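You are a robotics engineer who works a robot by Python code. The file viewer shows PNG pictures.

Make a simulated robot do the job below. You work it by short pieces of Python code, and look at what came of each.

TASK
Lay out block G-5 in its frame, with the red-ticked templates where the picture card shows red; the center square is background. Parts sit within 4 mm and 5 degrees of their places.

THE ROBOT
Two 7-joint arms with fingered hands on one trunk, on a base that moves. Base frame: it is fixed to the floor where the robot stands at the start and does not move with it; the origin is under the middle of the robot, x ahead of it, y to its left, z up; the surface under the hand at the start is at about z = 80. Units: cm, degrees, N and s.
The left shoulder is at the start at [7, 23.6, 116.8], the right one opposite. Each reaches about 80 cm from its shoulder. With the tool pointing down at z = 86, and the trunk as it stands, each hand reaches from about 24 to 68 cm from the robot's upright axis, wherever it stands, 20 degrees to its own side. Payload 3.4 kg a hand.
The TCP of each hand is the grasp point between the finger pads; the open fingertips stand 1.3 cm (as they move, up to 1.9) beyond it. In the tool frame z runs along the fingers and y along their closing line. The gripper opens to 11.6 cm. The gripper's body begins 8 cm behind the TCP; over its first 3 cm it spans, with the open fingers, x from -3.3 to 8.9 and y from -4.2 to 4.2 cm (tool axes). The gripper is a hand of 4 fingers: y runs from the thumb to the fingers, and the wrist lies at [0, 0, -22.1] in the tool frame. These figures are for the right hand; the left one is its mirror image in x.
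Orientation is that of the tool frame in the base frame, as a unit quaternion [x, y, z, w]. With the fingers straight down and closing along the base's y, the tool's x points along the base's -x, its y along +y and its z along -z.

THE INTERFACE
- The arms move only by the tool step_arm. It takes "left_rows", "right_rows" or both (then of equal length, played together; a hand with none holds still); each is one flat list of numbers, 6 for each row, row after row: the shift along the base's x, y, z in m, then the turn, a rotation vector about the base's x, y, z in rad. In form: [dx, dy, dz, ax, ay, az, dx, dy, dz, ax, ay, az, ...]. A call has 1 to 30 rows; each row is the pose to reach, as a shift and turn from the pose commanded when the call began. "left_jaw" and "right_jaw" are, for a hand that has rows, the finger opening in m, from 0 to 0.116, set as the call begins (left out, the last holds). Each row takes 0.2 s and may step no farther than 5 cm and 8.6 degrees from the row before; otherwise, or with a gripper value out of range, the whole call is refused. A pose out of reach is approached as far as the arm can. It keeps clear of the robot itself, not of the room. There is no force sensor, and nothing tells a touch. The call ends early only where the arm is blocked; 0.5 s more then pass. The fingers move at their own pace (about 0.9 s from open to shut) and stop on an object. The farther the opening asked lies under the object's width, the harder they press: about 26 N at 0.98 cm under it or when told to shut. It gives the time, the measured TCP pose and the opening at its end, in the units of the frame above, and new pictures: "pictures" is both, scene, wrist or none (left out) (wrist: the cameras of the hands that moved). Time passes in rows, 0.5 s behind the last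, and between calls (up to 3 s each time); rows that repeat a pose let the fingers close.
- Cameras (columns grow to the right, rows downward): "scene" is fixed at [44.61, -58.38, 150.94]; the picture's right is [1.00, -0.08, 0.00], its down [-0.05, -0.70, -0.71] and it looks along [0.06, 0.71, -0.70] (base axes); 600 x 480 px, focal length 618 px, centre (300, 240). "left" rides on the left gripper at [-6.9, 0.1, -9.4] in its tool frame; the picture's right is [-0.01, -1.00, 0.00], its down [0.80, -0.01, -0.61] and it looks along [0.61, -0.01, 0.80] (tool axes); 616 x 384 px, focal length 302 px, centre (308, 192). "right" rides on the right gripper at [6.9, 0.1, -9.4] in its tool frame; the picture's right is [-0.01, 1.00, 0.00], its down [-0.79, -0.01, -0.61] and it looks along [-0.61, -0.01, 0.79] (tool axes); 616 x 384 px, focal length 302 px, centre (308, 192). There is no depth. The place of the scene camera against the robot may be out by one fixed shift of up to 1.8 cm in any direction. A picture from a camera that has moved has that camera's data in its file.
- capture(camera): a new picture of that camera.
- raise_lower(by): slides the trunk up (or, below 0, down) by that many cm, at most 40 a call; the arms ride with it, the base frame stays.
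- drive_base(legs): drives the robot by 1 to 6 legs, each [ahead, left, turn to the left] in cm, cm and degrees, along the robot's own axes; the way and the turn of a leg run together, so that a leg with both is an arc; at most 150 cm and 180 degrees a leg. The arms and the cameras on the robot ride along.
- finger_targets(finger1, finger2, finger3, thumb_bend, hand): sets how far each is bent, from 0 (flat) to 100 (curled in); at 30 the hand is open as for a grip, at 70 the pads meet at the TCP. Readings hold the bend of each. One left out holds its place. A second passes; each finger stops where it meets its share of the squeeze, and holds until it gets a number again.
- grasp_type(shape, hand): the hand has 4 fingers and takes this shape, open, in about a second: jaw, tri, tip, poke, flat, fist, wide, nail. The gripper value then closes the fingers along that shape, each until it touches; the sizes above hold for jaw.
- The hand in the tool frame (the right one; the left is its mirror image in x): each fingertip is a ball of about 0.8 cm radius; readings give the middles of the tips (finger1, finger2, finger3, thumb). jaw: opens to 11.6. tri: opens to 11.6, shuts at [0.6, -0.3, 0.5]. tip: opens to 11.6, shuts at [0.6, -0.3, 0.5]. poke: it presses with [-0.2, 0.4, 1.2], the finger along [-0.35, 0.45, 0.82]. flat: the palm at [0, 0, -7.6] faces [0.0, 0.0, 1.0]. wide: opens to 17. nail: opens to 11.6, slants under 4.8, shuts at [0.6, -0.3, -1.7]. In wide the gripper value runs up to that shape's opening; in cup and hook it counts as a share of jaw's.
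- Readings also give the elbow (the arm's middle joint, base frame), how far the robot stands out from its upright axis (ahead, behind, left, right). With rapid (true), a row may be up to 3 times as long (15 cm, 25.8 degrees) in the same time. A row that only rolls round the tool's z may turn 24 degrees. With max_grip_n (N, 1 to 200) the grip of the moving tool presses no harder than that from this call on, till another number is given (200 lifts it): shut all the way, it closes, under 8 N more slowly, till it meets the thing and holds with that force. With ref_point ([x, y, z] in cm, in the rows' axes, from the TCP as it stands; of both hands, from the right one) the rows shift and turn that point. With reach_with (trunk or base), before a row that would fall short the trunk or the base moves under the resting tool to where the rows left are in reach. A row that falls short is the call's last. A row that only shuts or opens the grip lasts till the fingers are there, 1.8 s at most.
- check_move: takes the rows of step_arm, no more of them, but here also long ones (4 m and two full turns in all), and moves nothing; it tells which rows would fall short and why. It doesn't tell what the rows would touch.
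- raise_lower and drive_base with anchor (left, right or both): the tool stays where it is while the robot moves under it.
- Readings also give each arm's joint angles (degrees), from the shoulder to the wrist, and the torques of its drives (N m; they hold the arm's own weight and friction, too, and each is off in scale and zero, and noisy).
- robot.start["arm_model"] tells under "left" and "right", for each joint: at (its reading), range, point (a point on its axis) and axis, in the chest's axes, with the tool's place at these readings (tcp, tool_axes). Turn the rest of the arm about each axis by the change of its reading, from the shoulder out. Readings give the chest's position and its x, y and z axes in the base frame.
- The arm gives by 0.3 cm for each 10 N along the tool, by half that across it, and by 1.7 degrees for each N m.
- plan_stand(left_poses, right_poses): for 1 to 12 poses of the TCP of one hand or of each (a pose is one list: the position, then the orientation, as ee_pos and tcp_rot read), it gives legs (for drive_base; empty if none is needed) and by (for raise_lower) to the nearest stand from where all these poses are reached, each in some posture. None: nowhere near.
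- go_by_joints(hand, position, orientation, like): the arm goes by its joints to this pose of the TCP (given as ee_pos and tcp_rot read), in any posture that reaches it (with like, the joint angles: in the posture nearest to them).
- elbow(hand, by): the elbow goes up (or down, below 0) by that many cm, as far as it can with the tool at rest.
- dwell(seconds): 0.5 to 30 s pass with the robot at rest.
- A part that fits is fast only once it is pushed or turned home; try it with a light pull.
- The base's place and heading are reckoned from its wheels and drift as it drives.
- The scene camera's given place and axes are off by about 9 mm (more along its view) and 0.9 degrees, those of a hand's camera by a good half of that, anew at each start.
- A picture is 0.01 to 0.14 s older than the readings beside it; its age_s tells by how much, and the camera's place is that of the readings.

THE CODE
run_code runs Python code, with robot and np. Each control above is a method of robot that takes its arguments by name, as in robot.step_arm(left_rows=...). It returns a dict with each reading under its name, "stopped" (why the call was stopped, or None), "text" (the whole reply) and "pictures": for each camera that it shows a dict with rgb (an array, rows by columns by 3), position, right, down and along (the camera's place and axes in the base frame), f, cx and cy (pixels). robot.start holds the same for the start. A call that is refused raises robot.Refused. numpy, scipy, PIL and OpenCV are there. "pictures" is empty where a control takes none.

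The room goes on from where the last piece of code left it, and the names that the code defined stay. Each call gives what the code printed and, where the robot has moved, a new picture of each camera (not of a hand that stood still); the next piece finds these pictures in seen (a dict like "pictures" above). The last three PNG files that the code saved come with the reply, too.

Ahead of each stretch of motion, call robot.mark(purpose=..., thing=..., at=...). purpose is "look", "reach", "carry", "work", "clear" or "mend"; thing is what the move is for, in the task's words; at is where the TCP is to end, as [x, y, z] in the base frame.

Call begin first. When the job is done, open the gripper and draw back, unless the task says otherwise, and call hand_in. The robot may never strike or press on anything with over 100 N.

Request:
begin()

```text
The code runs in /workdir/runs/start0.
t: 0.0
left_ee_pos: [35.21, 21.07, 107.72]
left_tcp_rot: [0.0, 1.0, -0.001, 0.0]
left_opening: 11.61
left_shape: jaw
left_bend: [30.0, 30.0, 30.0, 30.0]
left_fingertips: [[-1.92, 6.57, 0.47], [1.89, 6.63, 0.47], [1.85, -6.6, 0.47], [-1.96, -6.63, 0.54]]
left_joint angles: [82.4, 58.8, -54.6, 127.0, -75.0, 115.1, -19.6]
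left_joint torques: [10.31, 0.62, 6.42, -1.34, -0.08, -0.02, -0.06]
left_elbow: [23.35, 46.13, 116.02]
right_ee_pos: [41.76, -12.45, 104.82]
right_tcp_rot: [0.0, 1.0, 0.0, -0.001]
right_opening: 11.61
right_shape: jaw
right_bend: [30.0, 30.0, 30.0, 30.0]
right_fingertips: [[1.88, 6.63, 0.54], [-1.94, 6.55, 0.49], [-1.93, -6.53, 0.38], [1.93, -6.58, 0.5]]
right_joint angles: [80.2, 36.1, -60.2, 110.6, -89.3, 115.1, 162.5]
right_joint torques: [9.75, 0.36, 5.73, 0.11, 0.07, 0.08, -0.02]
right_elbow: [30.59, -37.69, 114.26]
trunk travel left (down, up): [-67.5, 26.5]
robot x, y, heading: [0.11, -0.19, -0.0]
stands out: [46.2, 26.3, 53.0, 44.8]
chest position: [0.25, -0.02, 116.74]
chest axes: [[1.0, 0.0, -0.0026], [0.0, 1.0, -0.0004], [0.0026, 0.0004, 1.0]]
at 0 s; pictures: scene, right, left
```

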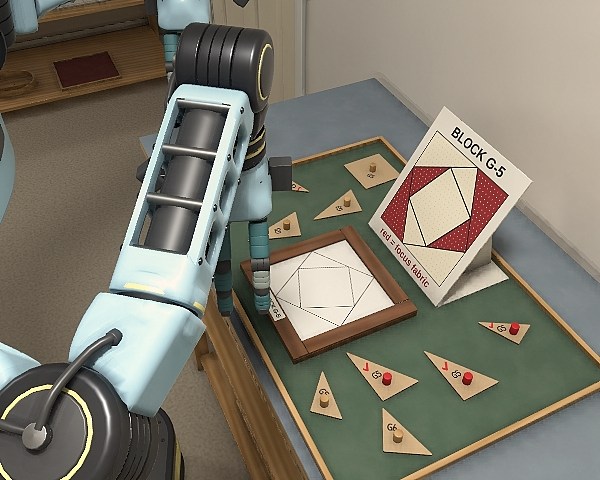

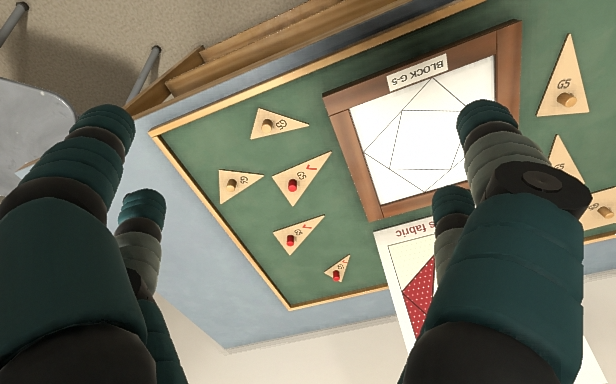

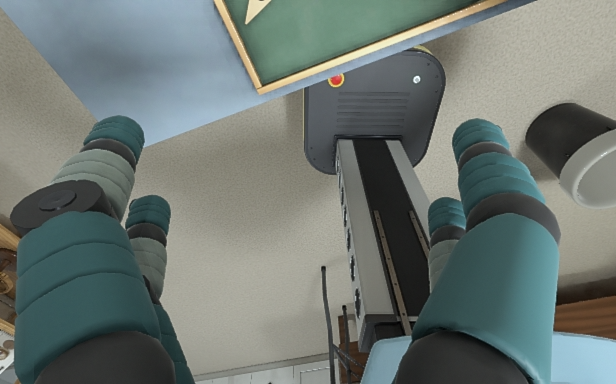

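```python
import numpy as np, cv2
from PIL import Image
S=robot.start
print(S.keys())
for k,p in S['pictures'].items():
    print(k,{a:b for a,b in p.items() if a!='rgb'})
    Image.fromarray(p['rgb']).resize((p['rgb'].shape[1]*3,p['rgb'].shape[0]*3),Image.LANCZOS).save(f'{k}0.png')
print(S['arm_model'])
```

```text
dict_keys(['stopped', 'text', 't', 'left_ee_pos', 'left_tcp_rot', 'left_opening', 'left_shape', 'left_bend', 'left_fingertips', 'left_joint angles', 'left_joint torques', 'left_elbow', 'right_ee_pos', 'right_tcp_rot', 'right_opening', 'right_shape', 'right_bend', 'right_fingertips', 'right_joint angles', 'right_joint torques', 'right_elbow', 'trunk travel left (down, up)', 'robot x, y, heading', 'stands out', 'chest position', 'chest axes', 'pictures', 'arm_model'])
scene {'position': array([ 44.61, -58.38, 150.94]), 'right': array([ 0.9969, -0.0782,  0.    ]), 'down': array([-0.0548, -0.698 , -0.714 ]), 'along': array([ 0.0559,  0.7118, -0.7001]), 'f': 618.3, 'cx': 300.0, 'cy': 240.0, 'age_s': 0.03}
right {'position': array([ 34.78, -12.26, 114.46]), 'right': array([ 9.2e-03,  1.0e+00, -2.0e-04]), 'down': array([ 0.7946, -0.0071,  0.6071]), 'along': array([ 0.6071, -0.0057, -0.7947]), 'f': 302.2, 'cx': 308.0, 'cy': 192.0, 'age_s': 0.038}
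left {'position': array([ 42.3 ,  21.15, 117.01]), 'right': array([ 9.4e-03, -1.0e+00,  6.0e-04]), 'down': array([-0.794 , -0.0071,  0.6079]), 'along': array([-0.6078, -0.0061, -0.794 ]), 'f': 302.2, 'cx': 308.0, 'cy': 192.0, 'age_s': 0.03}
{'left': {'at': [82.38, 58.76, -54.65, 127.02, -75.05, 115.15, -19.6], 'range': [[-66.0, 170.0], [-23.0, 147.0], [-147.0, 147.0], [2.0, 144.0], [-164.0, 164.0], [-115.0, 115.0], [-172.0, 172.0]], 'point': [[6.7, 16.87, 0.03], [6.7, 23.56, 0.04], [10.92, 30.58, -0.51], [22.96, 45.73, -0.42], [28.4, 38.68, 4.4], [34.64, 21.08, 13.19], [34.66, 21.08, 7.69]], 'axis': [[0.0, -1.0, -0.0004], [0.13, -0.0004, 0.9915], [-0.5143, -0.855, 0.0671], [0.3844, -0.2998, -0.8731], [-0.3025, 0.8527, -0.4259], [0.9419, 0.336, 0.0038], [-0.0039, -0.0003, 1.0]], 'slides': [False, False, False, False, False, False, False], 'tcp': [34.73, 21.09, -8.95], 'tool_axes': [[-1.0, -0.0005, -0.0039], [-0.0005, 1.0, 0.0003], [0.0039, 0.0003, -1.0]]}, 'right': {'at': [80.19, 36.13, -60.18, 110.61, -89.28, 115.15, 162.54], 'range': [[-66.0, 170.0], [-23.0, 147.0], [-147.0, 147.0], [2.0, 144.0], [-164.0, 164.0], [-115.0, 115.0], [-172.0, 172.0]], 'point': [[6.7, -16.97, 0.02], [6.7, -23.66, 0.02], [13.23, -28.49, -1.1], [30.16, -37.77, -2.54], [35.51, -30.26, 1.65], [41.08, -12.45, 10.45], [41.1, -12.45, 4.95]], 'axis': [[0.0, -1.0, -0.0004], [-0.1678, 0.0004, -0.9858], [0.7962, -0.5896, -0.1358], [-0.1434, -0.4019, 0.9044], [0.27, 0.8633, 0.4265], [-0.9539, 0.3002, -0.0039], [0.0042, 0.0005, -1.0]], 'slides': [False, False, False, False, False, False, False], 'tcp': [41.17, -12.44, -11.69], 'tool_axes': [[-1.0, 0.0001, -0.0042], [0.0001, 1.0, 0.0005], [0.0042, 0.0005, -1.0]]}}
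at 0 s; pictures: scene0.png, right0.png, left0.png
```

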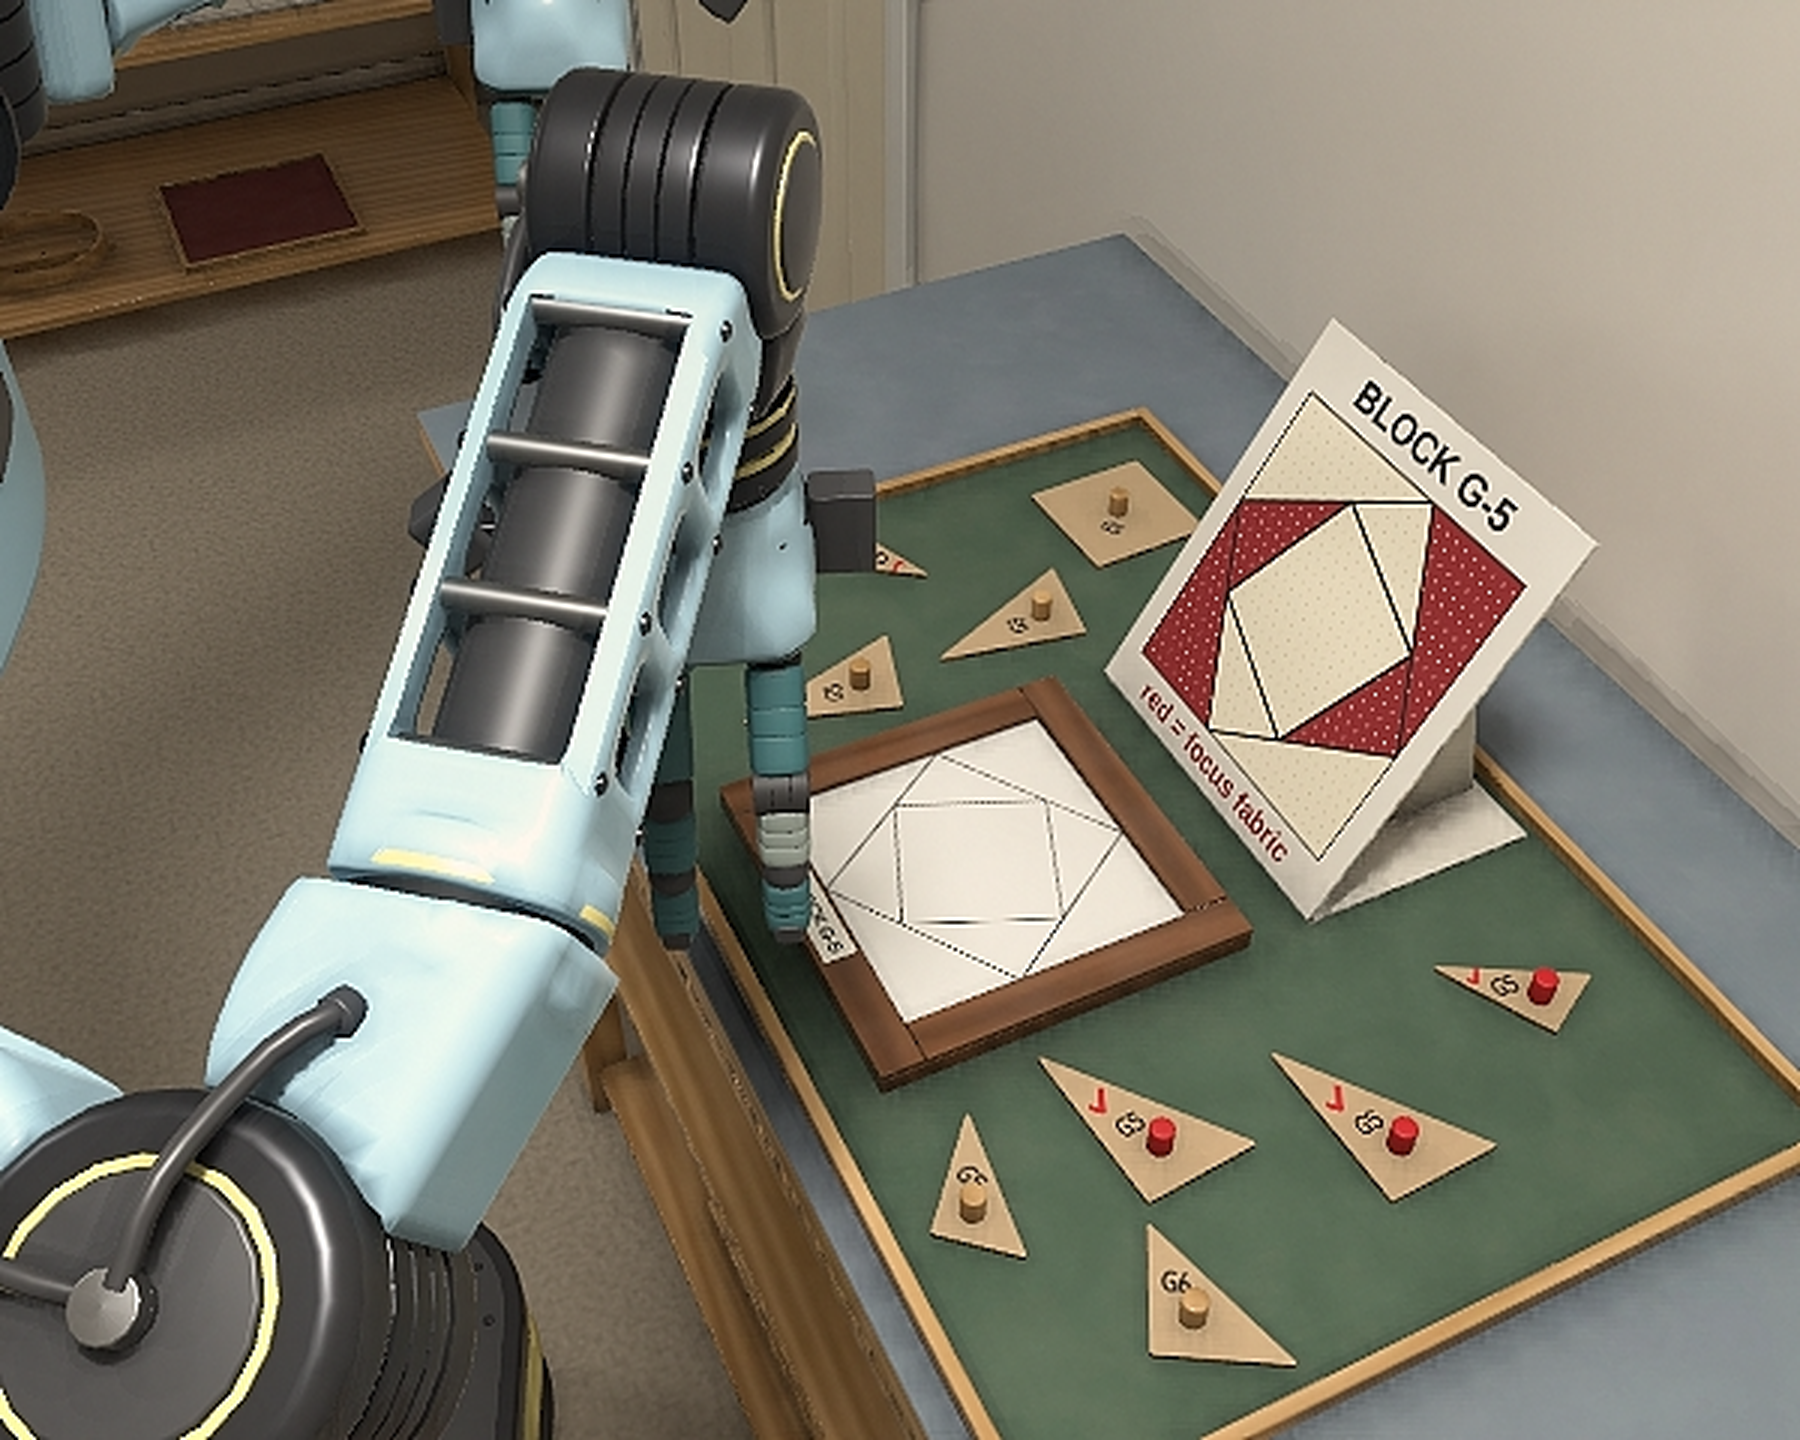

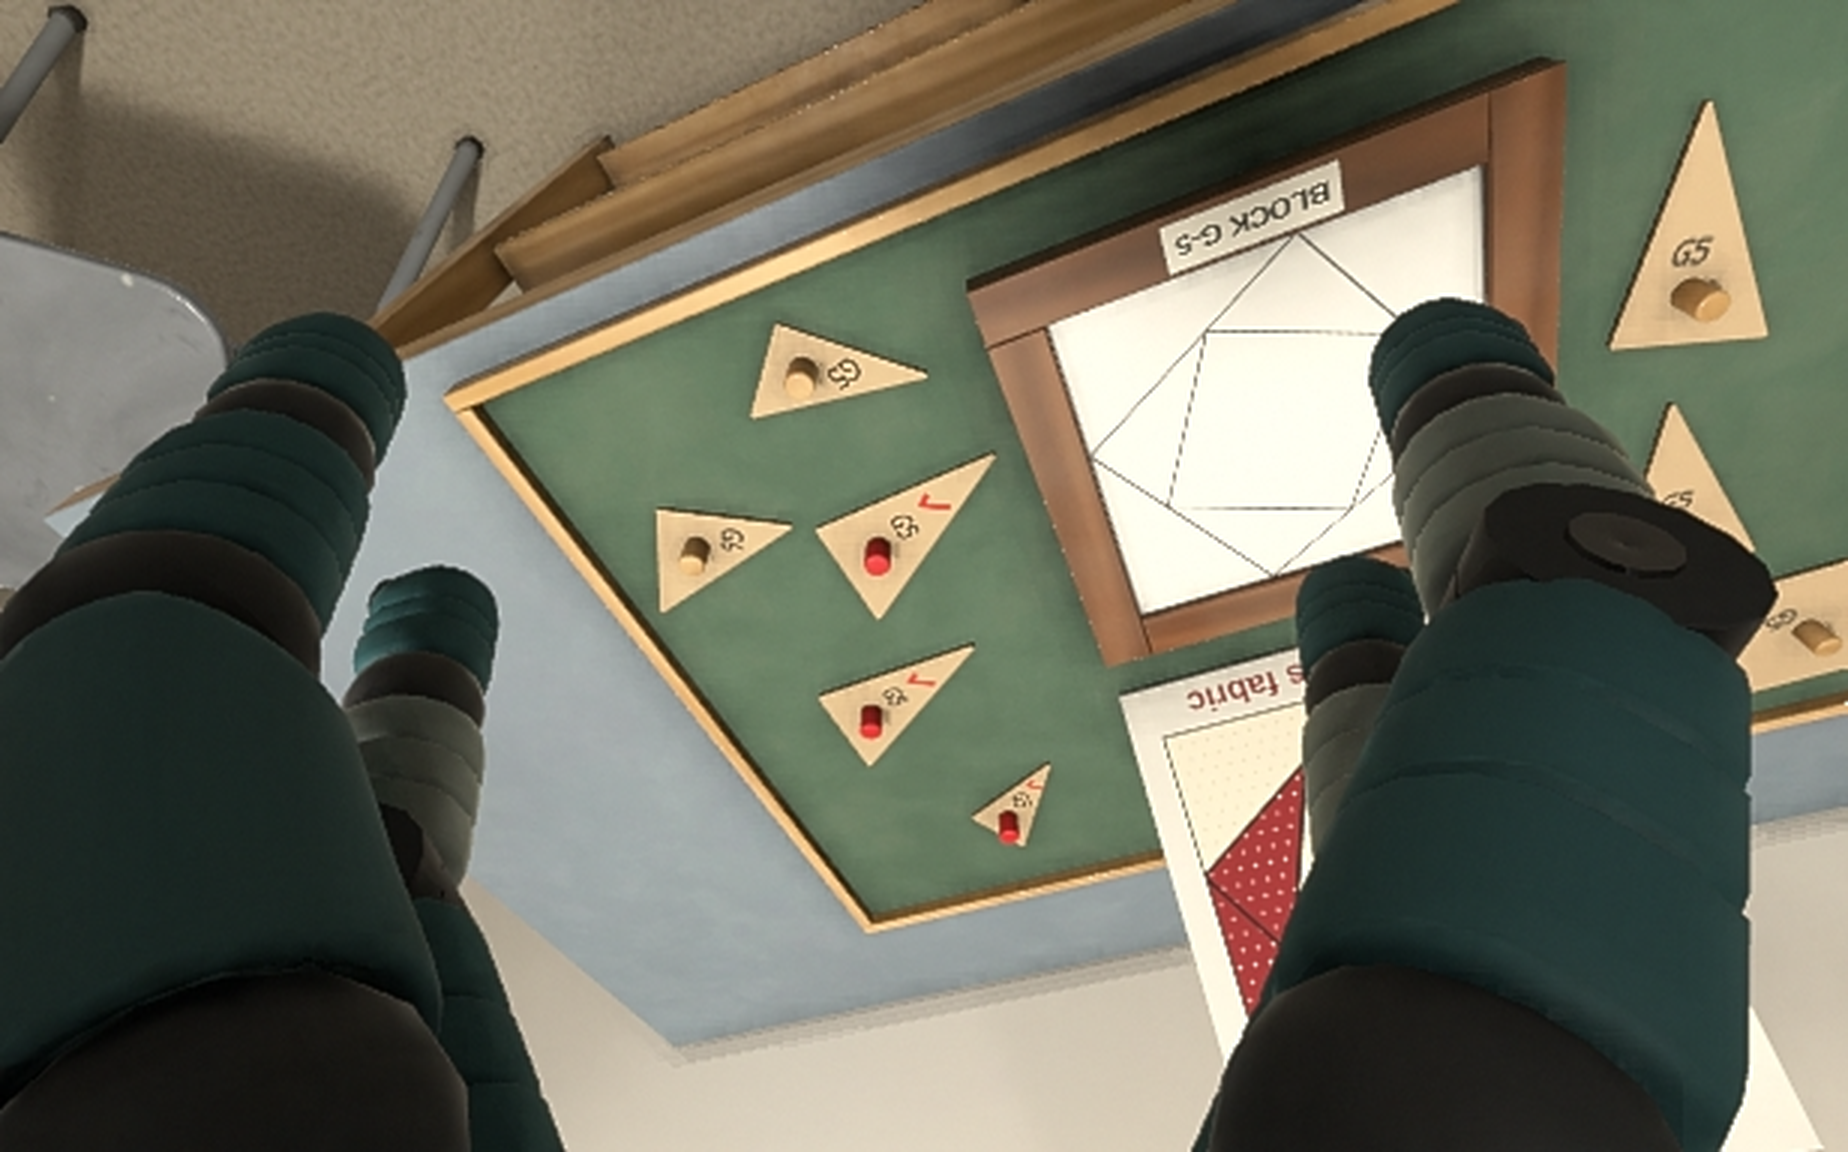

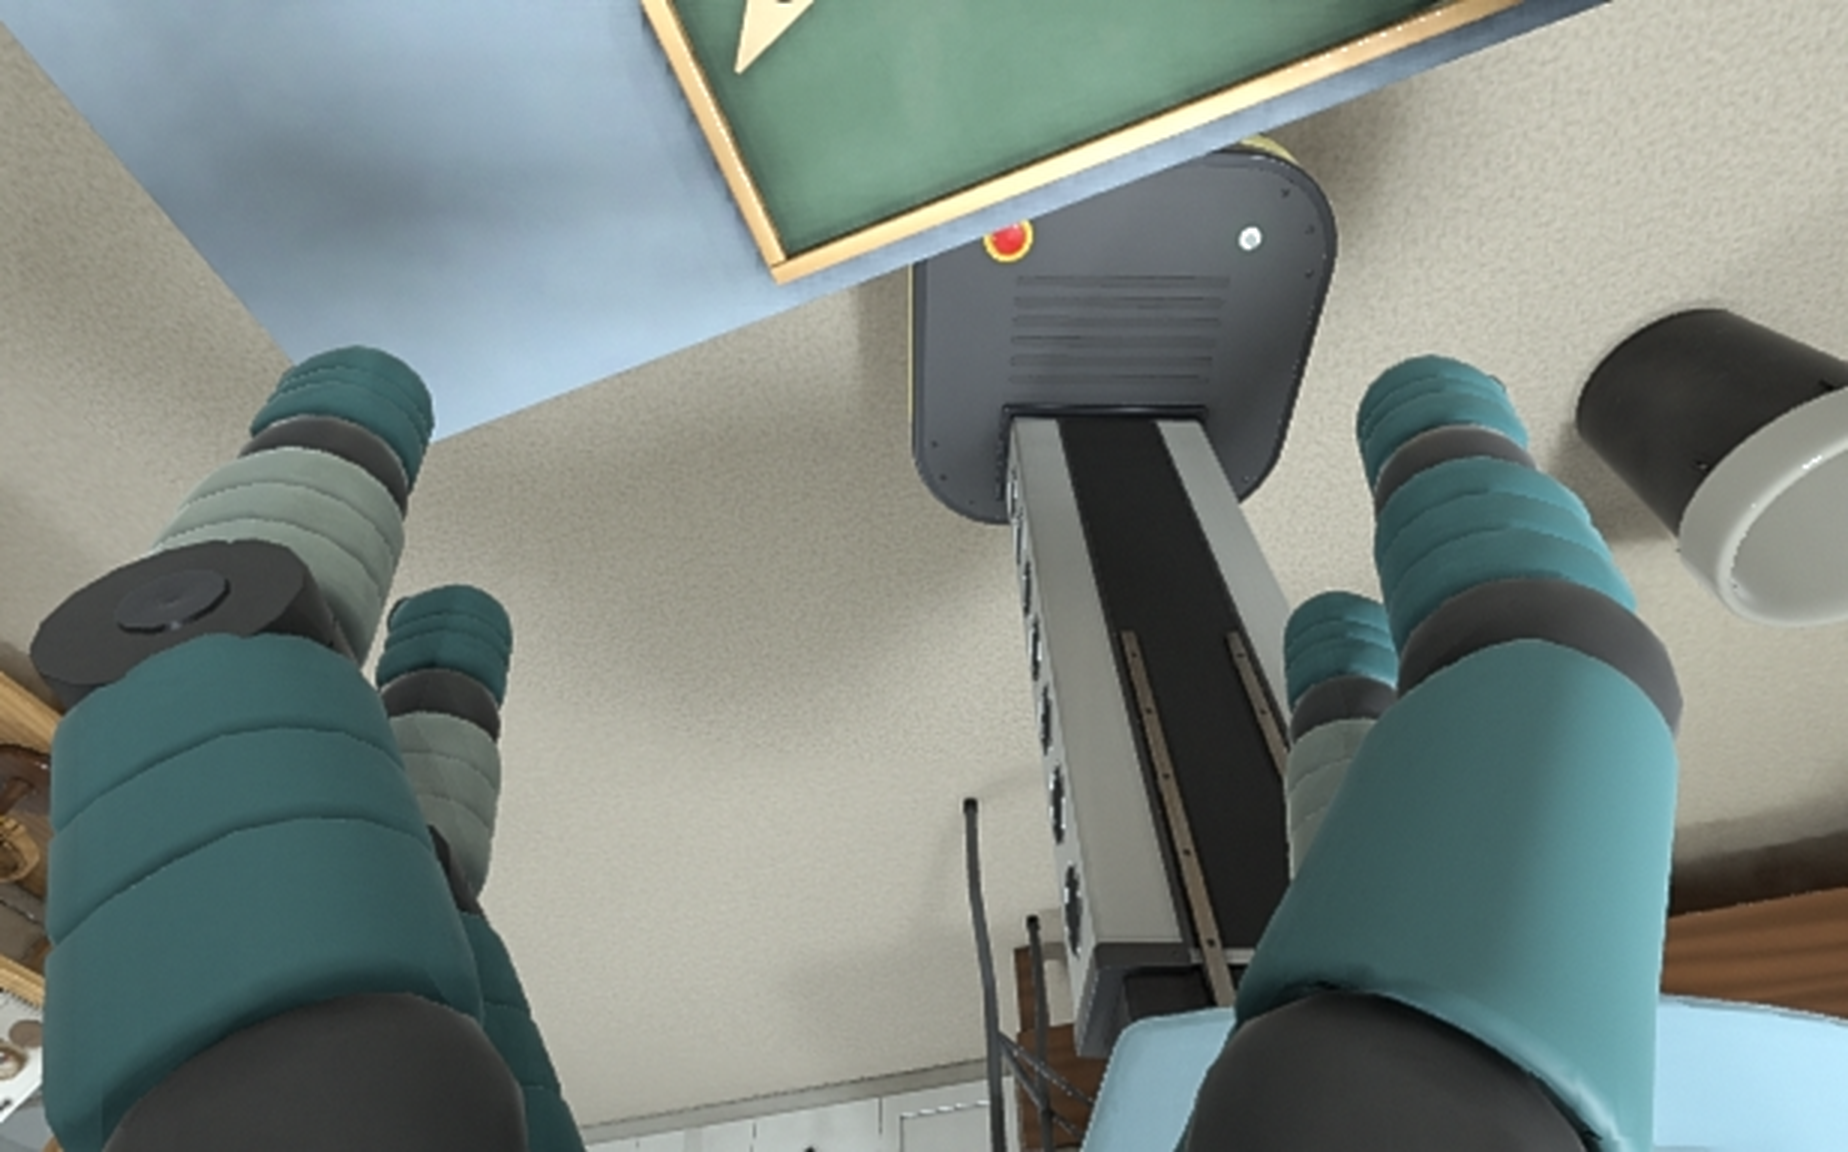

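```python
from scipy.spatial.transform import Rotation as Rot
def proj(p,P):
    P=np.asarray(P,float); d=P-p['position']
    z=d@p['along']; return np.stack([p['cx']+p['f']*(d@p['right'])/z, p['cy']+p['f']*(d@p['down'])/z],-1)
def ray(p,uv):
    uv=np.asarray(uv,float)
    return p['along']+((uv[...,0:1]-p['cx'])/p['f'])*p['right']+((uv[...,1:2]-p['cy'])/p['f'])*p['down']
def back(p,uv,z):
    r=ray(p,uv); t=(z-p['position'][2])/r[...,2:3]; return p['position']+t*r
def tri(obs):
    A=np.zeros((3,3));b=np.zeros(3)
    for p,uv in obs:
        r=ray(p,uv);r/=np.linalg.norm(r);M=np.eye(3)-np.outer(r,r);A+=M;b+=M@p['position']
    X=np.linalg.solve(A,b); return X,[np.round(proj(p,X)-uv,1) for p,uv in obs]
def top(p,z,xr,yr,s=15,grid=5):
    # image: up = +x, left = +y
    xs=np.arange(xr[1],xr[0],-1/s); ys=np.arange(yr[1],yr[0],-1/s)
    X,Y=np.meshgrid(xs,ys,indexing='ij'); P=np.stack([X,Y,np.full_like(X,z)],-1)
    uv=proj(p,P).astype(np.float32)
    bad=((P-p['position'])@p['along'])<0; uv[bad]=-10
    im=cv2.remap(p['rgb'],uv[...,0]-0.5,uv[...,1]-0.5,cv2.INTER_CUBIC)
    if grid:
        for x in range(int(np.ceil(xr[0]/grid))*grid,int(xr[1])+1,grid):
            r=int(round((xr[1]-x)*s)); cv2.line(im,(0,r),(12,r),(255,255,0),1); cv2.putText(im,str(x),(14,r+4),0,0.45,(255,255,0),1)
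            for y in range(int(np.ceil(yr[0]/grid))*grid,int(yr[1])+1,grid):
                c=int(round((yr[1]-y)*s)); cv2.circle(im,(c,r),1,(0,255,255),-1)
        for y in range(int(np.ceil(yr[0]/grid))*grid,int(yr[1])+1,grid):
            c=int(round((yr[1]-y)*s)); cv2.line(im,(c,0),(c,12),(255,255,0),1); cv2.putText(im,str(y),(c-10,26),0,0.45,(255,255,0),1)
    return im
def save(im,n): Image.fromarray(im).save(n)
P0=S['pictures']
save(top(P0['scene'],81,(20,100),(-45,45)),'ts.png')
save(top(P0['right'],81,(20,100),(-45,45)),'tr.png')
save(top(P0['left'],81,(20,100),(-45,45)),'tl.png')
pairs={'big1 tip':((1040,1057),(996,454)),'big1 90':((1150,1203),(817,530)),'big1 60':((1256,1143),(879,619)),
'big2 tip':((1271,1052),(975,646)),'big2 90':((1394,1200),(819,698)),'big2 60':((1497,1144),(870,766)),
'sm tip':((967,1112),(929,376)),'sm90':((931,1234),(776,323)),'sm60':((1026,1256),(751,418)),
'smr tip':((1434,966),(1050,764)),'smr90':((1557,1031),(972,818)),'smr60':((1591,975),(1024,847)),
'paper a':((1023,976),(1093,458)),'paper b':((1119,829),(1275,576)),'in':((902,922),(1206,331)),'in2':((1061,919),(1169,508)),
'frame':((881,1076),(966,292)),'frame2':((1251,930),(1108,667)),'knob':((1160,1129),(877,564))}
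for k,(a,b) in pairs.items():
    X,e=tri([(P0['scene'],np.array(a)/3),(P0['right'],np.array(b)/3)]);print(k,X.round(2),e)
```

```text
big1 tip [54.72 -9.17 80.07] [array([-1.4,  1.6]), array([1.2, 2. ])]
big1 90 [ 58.39 -17.23  80.42] [array([-1.4,  1.5]), array([1. , 1.7])]
big1 60 [ 63.63 -14.63  80.44] [array([-0.9,  1.2]), array([0.8, 1.1])]
big2 tip [65.39 -9.89 80.43] [array([-0.6,  1. ]), array([0.6, 0.9])]
big2 90 [ 68.87 -17.98  80.6 ] [array([-0.9,  1.2]), array([0.7, 1. ])]
big2 60 [ 74.17 -15.57  80.61] [array([-0.5,  0.9]), array([0.5, 0.7])]
sm tip [ 50.98 -12.05  80.35] [array([-1.9,  1.7]), array([1.3, 2.6])]
sm90 [ 48.74 -18.01  80.43] [array([-2.7,  1.8]), array([1.6, 3.4])]
sm60 [ 52.66 -19.46  80.67] [array([-2.2,  1.8]), array([1.4, 2.6])]
smr tip [74.36 -5.46 80.32] [array([-0.2,  0.6]), array([0.4, 0.4])]
smr90 [78.88 -9.77 80.52] [array([-0.2,  0.6]), array([0.3, 0.4])]
smr60 [81.67 -6.58 80.46] [array([ 0., -0.]), array([ 0., -0.])]
paper a [54.44 -5.12 80.92] [array([-1.2,  1.5]), array([1.1, 1.8])]
paper b [60.62  3.91 80.94] [array([-0.2,  0.5]), array([0.5, 0.5])]
in [48.98 -1.23 80.68] [array([-1.4,  1.5]), array([1.3, 2.3])]
in2 [56.88 -1.59 80.83] [array([-0.3,  0.5]), array([0.4, 0.5])]
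frame [ 47.18 -10.65  81.5 ] [array([-2.4,  1.8]), array([1.5, 3.5])]
frame2 [65.81 -3.39 81.42] [array([-0. ,  0.1]), array([0.1, 0.1])]
knob [ 59.23 -14.49  81.85] [array([-1. ,  1.2]), array([0.9, 1.3])]
at 0 s; pictures: ts.png, tr.png, tl.png
```

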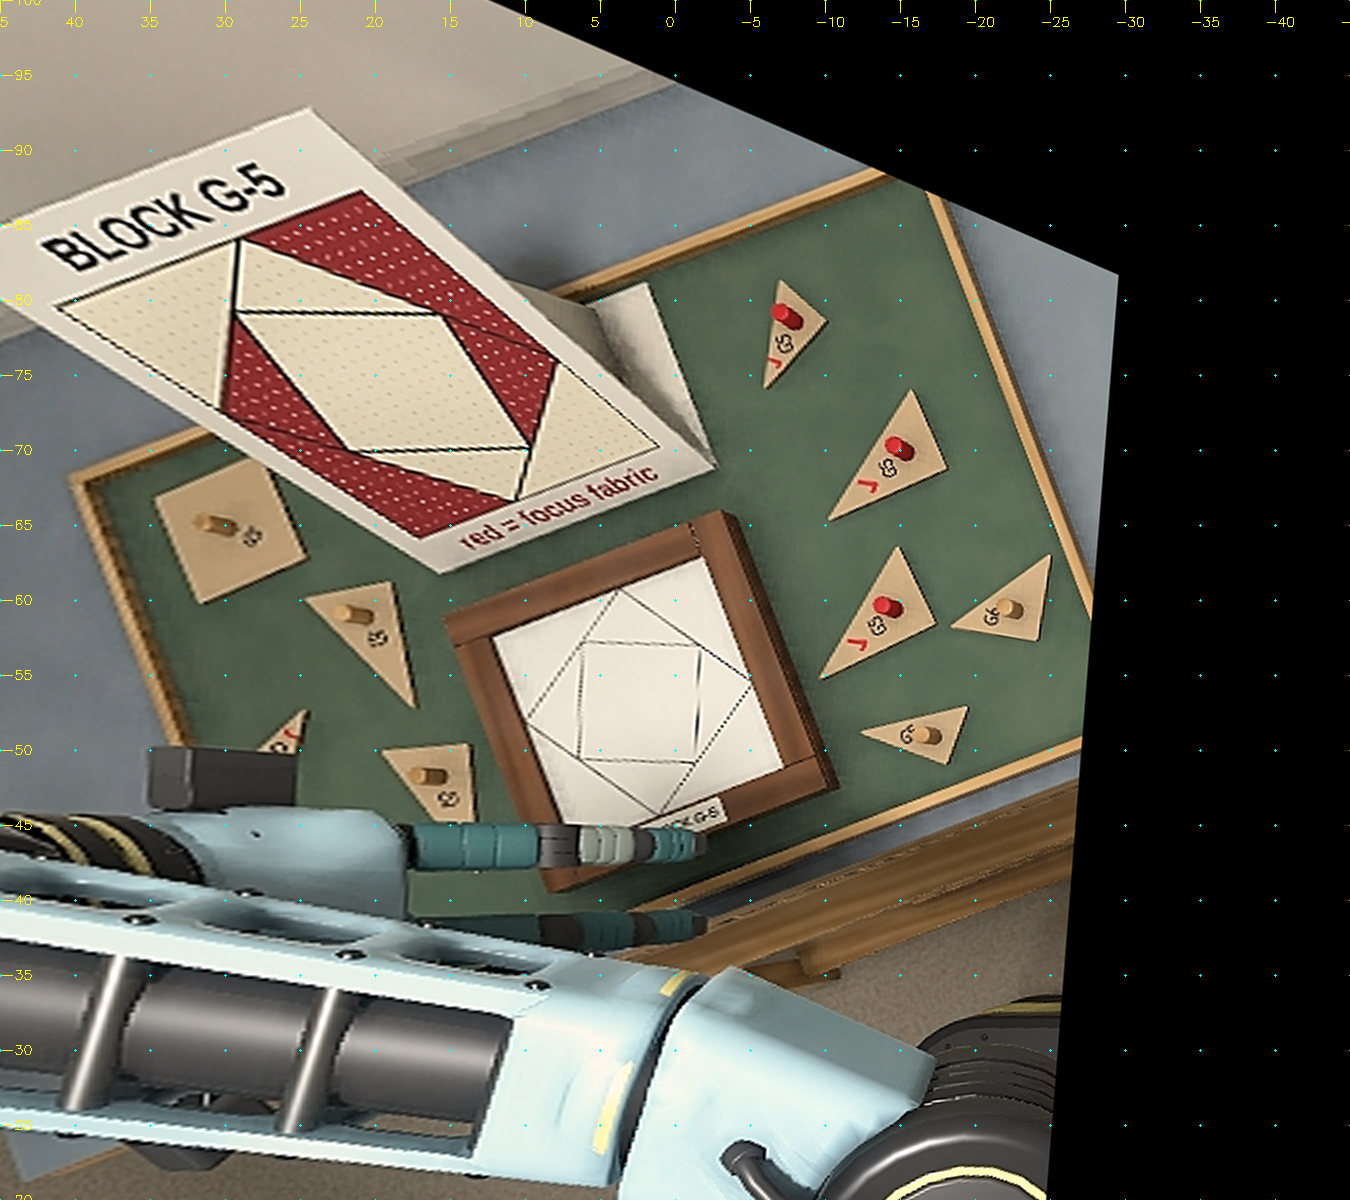

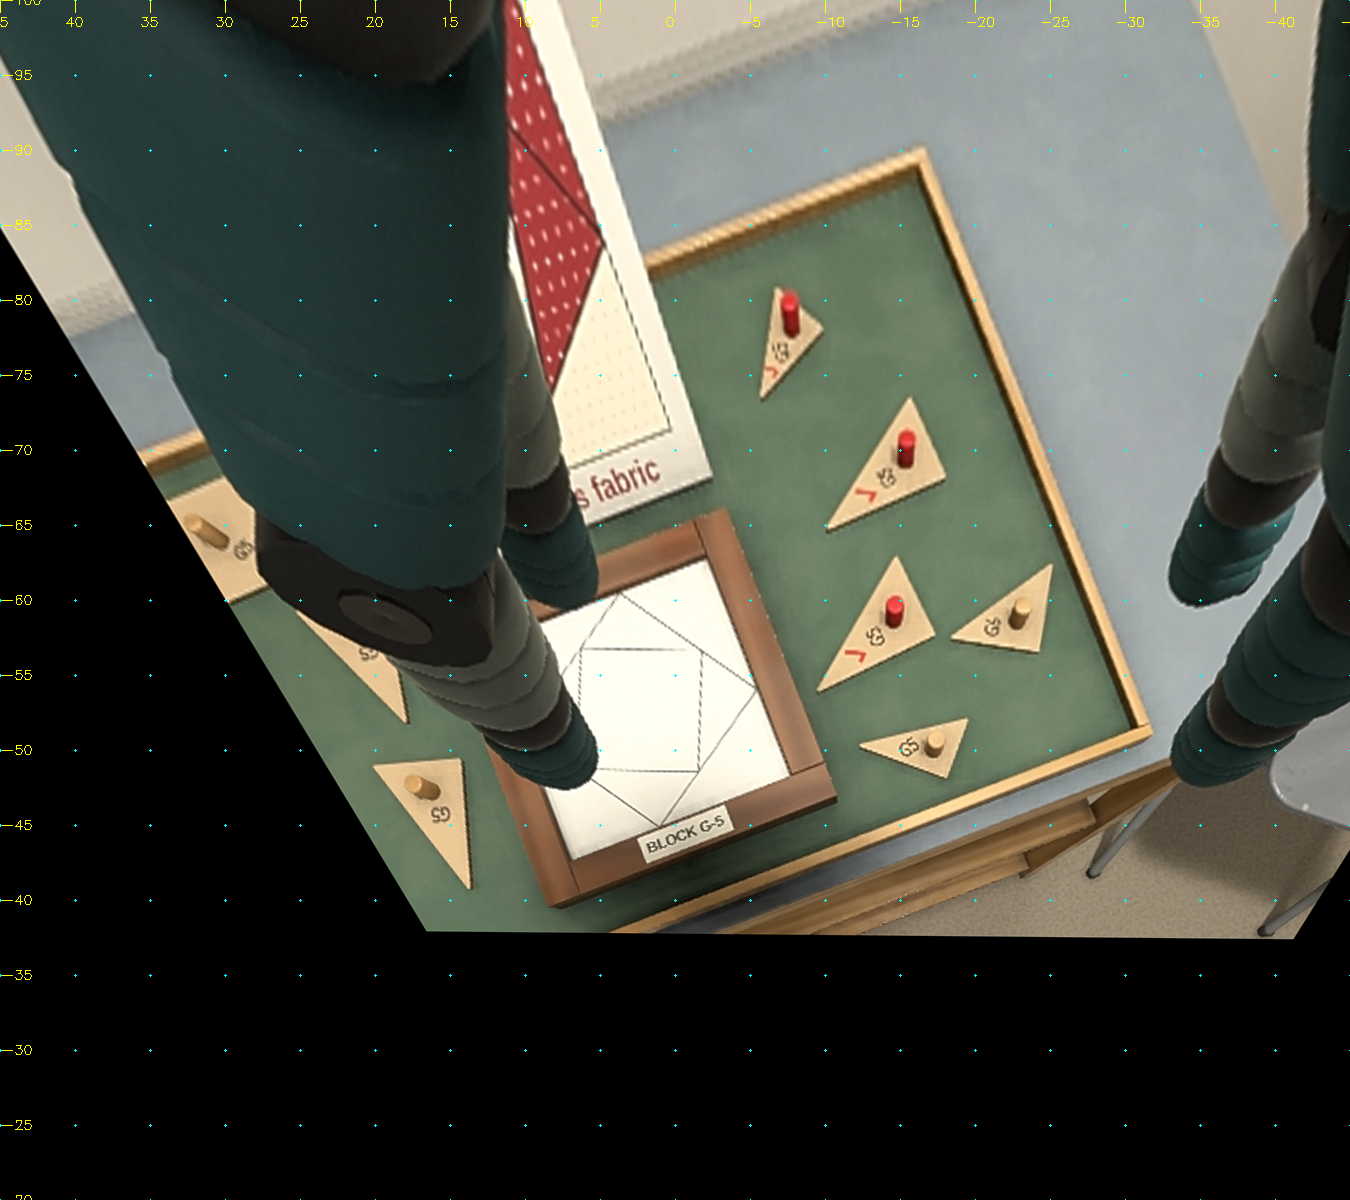

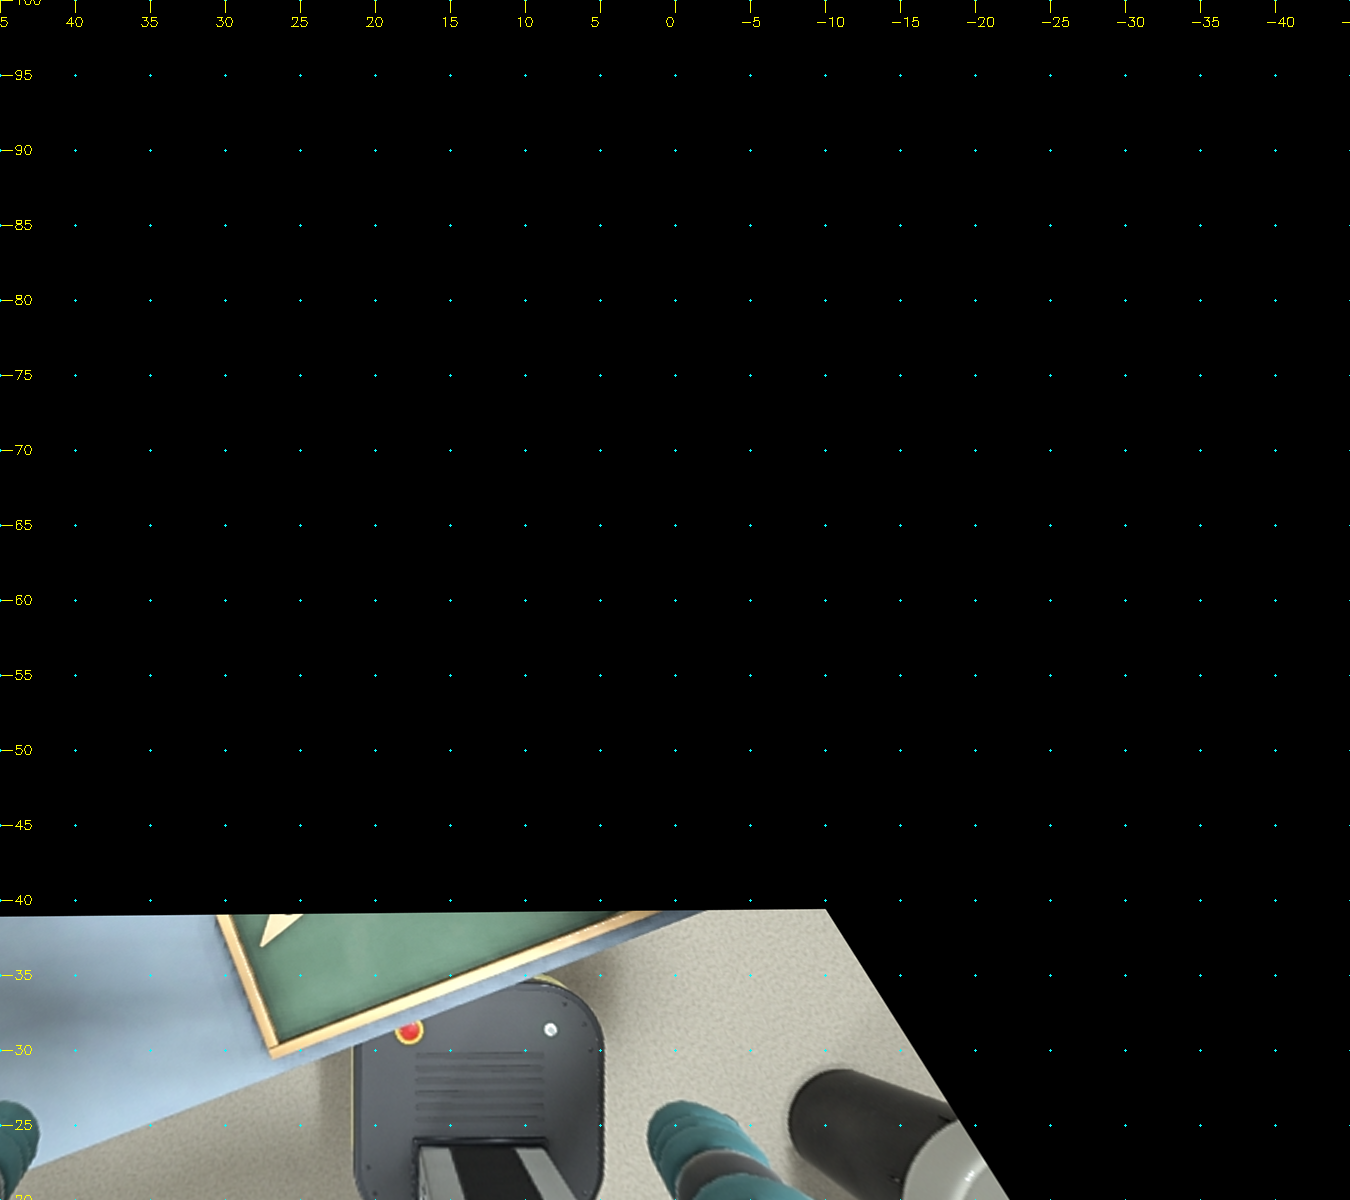

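```python
th=np.radians(20.5); U=np.array([np.cos(th),np.sin(th),0]); V=np.array([-np.sin(th),np.cos(th),0])
def uv_(P): P=np.asarray(P); return np.round([P@U,P@V,P[2]],1)
sc,rc,lc=P0['scene'],P0['right'],P0['left']
print('table edge',[uv_(back(lc,np.array(q)/3,79.5)) for q in [(440,440),(1600,5)]],uv_(back(sc,np.array((418,413))/3,79.5)),uv_(back(rc,np.array((50,515))/3,79.5)))
print('foot L',uv_(back(sc,np.array((597,1112))/3,0)), 'foot R',uv_(back(rc,np.array((608,138))/3,0)))
for z in (0,10,15,20,25,30,40):
    print(z,'shelf scene',[uv_(back(sc,np.array(q)/3,z)) for q in [(603,1075),(760,1435)]],'right',[uv_(back(rc,np.array(q)/3,z)) for q in [(598,155),(920,5),(495,245),(1040,5)]])
for z in (10,15,20,25,30):
    print(z,'base',[back(lc,np.array(q)/3,z).round(1) for q in [(912,350),(1320,300),(1240,148),(1000,522),(1008,238),(1250,238)]])
print('card'); 
for k,(a,b) in {'br':((1311,918),(1119,695)),'pbr':((1319,860),(1164,737)),'R':((1397,757),(1207,876))}.items():
    X,e=tri([(sc,np.array(a)/3),(rc,np.array(b)/3)]);print(k,uv_(X),e)
im=Image.fromarray(sc['rgb']).crop((150,260,350,480)).resize((1000,1100),Image.LANCZOS);im.save('a.png')
im=Image.fromarray(rc['rgb']).crop((0,0,400,200)).resize((1600,800),Image.LANCZOS);im.save('b.png')
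H=cv2.getPerspectiveTransform(np.float32([(1312,392),(1525,584),(1319,860),(1143,652)])/3-0.5,np.float32([(100,150),(600,150),(600,650),(100,650)]))
save(cv2.warpPerspective(sc['rgb'],H,(700,780),flags=cv2.INTER_CUBIC),'c.png')
```

```text
table edge [array([35.3, 33.3, 79.5]), array([ 35.7, -16.2,  79.5])] [35.5 35.5 79.5] [ 35.4 -69.6  79.5]
foot L [37.5 32.9  0. ] foot R [ 37.  -66.3   0. ]
0 shelf scene [array([39.4, 36.7,  0. ]), array([39.8, -3.1,  0. ])] right [array([ 38.2, -68.5,   0. ]), array([ 37.8, -27.8,   0. ]), array([ 42.5, -86.2,   0. ]), array([ 42.4, -15.8,   0. ])]
10 shelf scene [array([38.2, 29.6, 10. ]), array([38.6, -7.5, 10. ])] right [array([ 37.3, -64.5,  10. ]), array([ 37. , -27.4,  10. ]), array([ 41.2, -80.8,  10. ]), array([ 41.2, -16.5,  10. ])]
15 shelf scene [array([37.6, 26.1, 15. ]), array([38. , -9.8, 15. ])] right [array([ 36.9, -62.6,  15. ]), array([ 36.6, -27.3,  15. ]), array([ 40.6, -78. ,  15. ]), array([ 40.6, -16.8,  15. ])]
20 shelf scene [array([37. , 22.5, 20. ]), array([ 37.3, -12. ,  20. ])] right [array([ 36.5, -60.6,  20. ]), array([ 36.1, -27.1,  20. ]), array([ 40. , -75.3,  20. ]), array([ 39.9, -17.2,  20. ])]
25 shelf scene [array([36.4, 19. , 25. ]), array([ 36.7, -14.2,  25. ])] right [array([ 36. , -58.7,  25. ]), array([ 35.7, -26.9,  25. ]), array([ 39.4, -72.6,  25. ]), array([ 39.3, -17.5,  25. ])]
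30 shelf scene [array([35.8, 15.5, 30. ]), array([ 36.1, -16.4,  30. ])] right [array([ 35.6, -56.7,  30. ]), array([ 35.3, -26.7,  30. ]), array([ 38.8, -69.8,  30. ]), array([ 38.7, -17.9,  30. ])]
40 shelf scene [array([34.6,  8.4, 40. ]), array([ 34.9, -20.9,  40. ])] right [array([ 34.7, -52.8,  40. ]), array([ 34.5, -26.4,  40. ]), array([ 37.5, -64.4,  40. ]), array([ 37.5, -18.5,  40. ])]
10 base [array([-4.1, 22.2, 10. ]), array([  2.7, -27. ,  10. ]), array([ 19.6, -13.6,  10. ]), array([-29.8,   9.6,  10. ]), array([ 9.7, 11.1, 10. ]), array([ 10. , -16.9,  10. ])]
15 base [array([-1.9, 22.1, 15. ]), array([  4.6, -24.8,  15. ]), array([ 20.6, -12. ,  15. ]), array([-26.5,  10.2,  15. ]), array([11.2, 11.5, 15. ]), array([ 11.5, -15.1,  15. ])]
20 base [array([ 0.2, 22.1, 20. ]), array([  6.4, -22.5,  20. ]), array([ 21.7, -10.4,  20. ]), array([-23.1,  10.7,  20. ]), array([12.7, 12. , 20. ]), array([ 13. , -13.4,  20. ])]
25 base [array([ 2.4, 22. , 25. ]), array([  8.3, -20.3,  25. ]), array([22.7, -8.8, 25. ]), array([-19.7,  11.2,  25. ]), array([14.3, 12.5, 25. ]), array([ 14.5, -11.6,  25. ])]
30 base [array([ 4.6, 22. , 30. ]), array([ 10.1, -18. ,  30. ]), array([23.8, -7.1, 30. ]), array([-16.4,  11.8,  30. ]), array([15.8, 13. , 30. ]), array([16. , -9.8, 30. ])]
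card
br [ 64.  -26.2  80.2] [array([-0.5,  1.2]), array([0.8, 1. ])]
pbr [ 65.2 -24.6  82.5] [array([-0.1,  0.3]), array([0.2, 0.2])]
R [ 68.5 -24.6  88.5] [array([ 0.2, -0.7]), array([-0.5, -0.6])]
at 0 s; pictures: a.png, b.png, c.png
```

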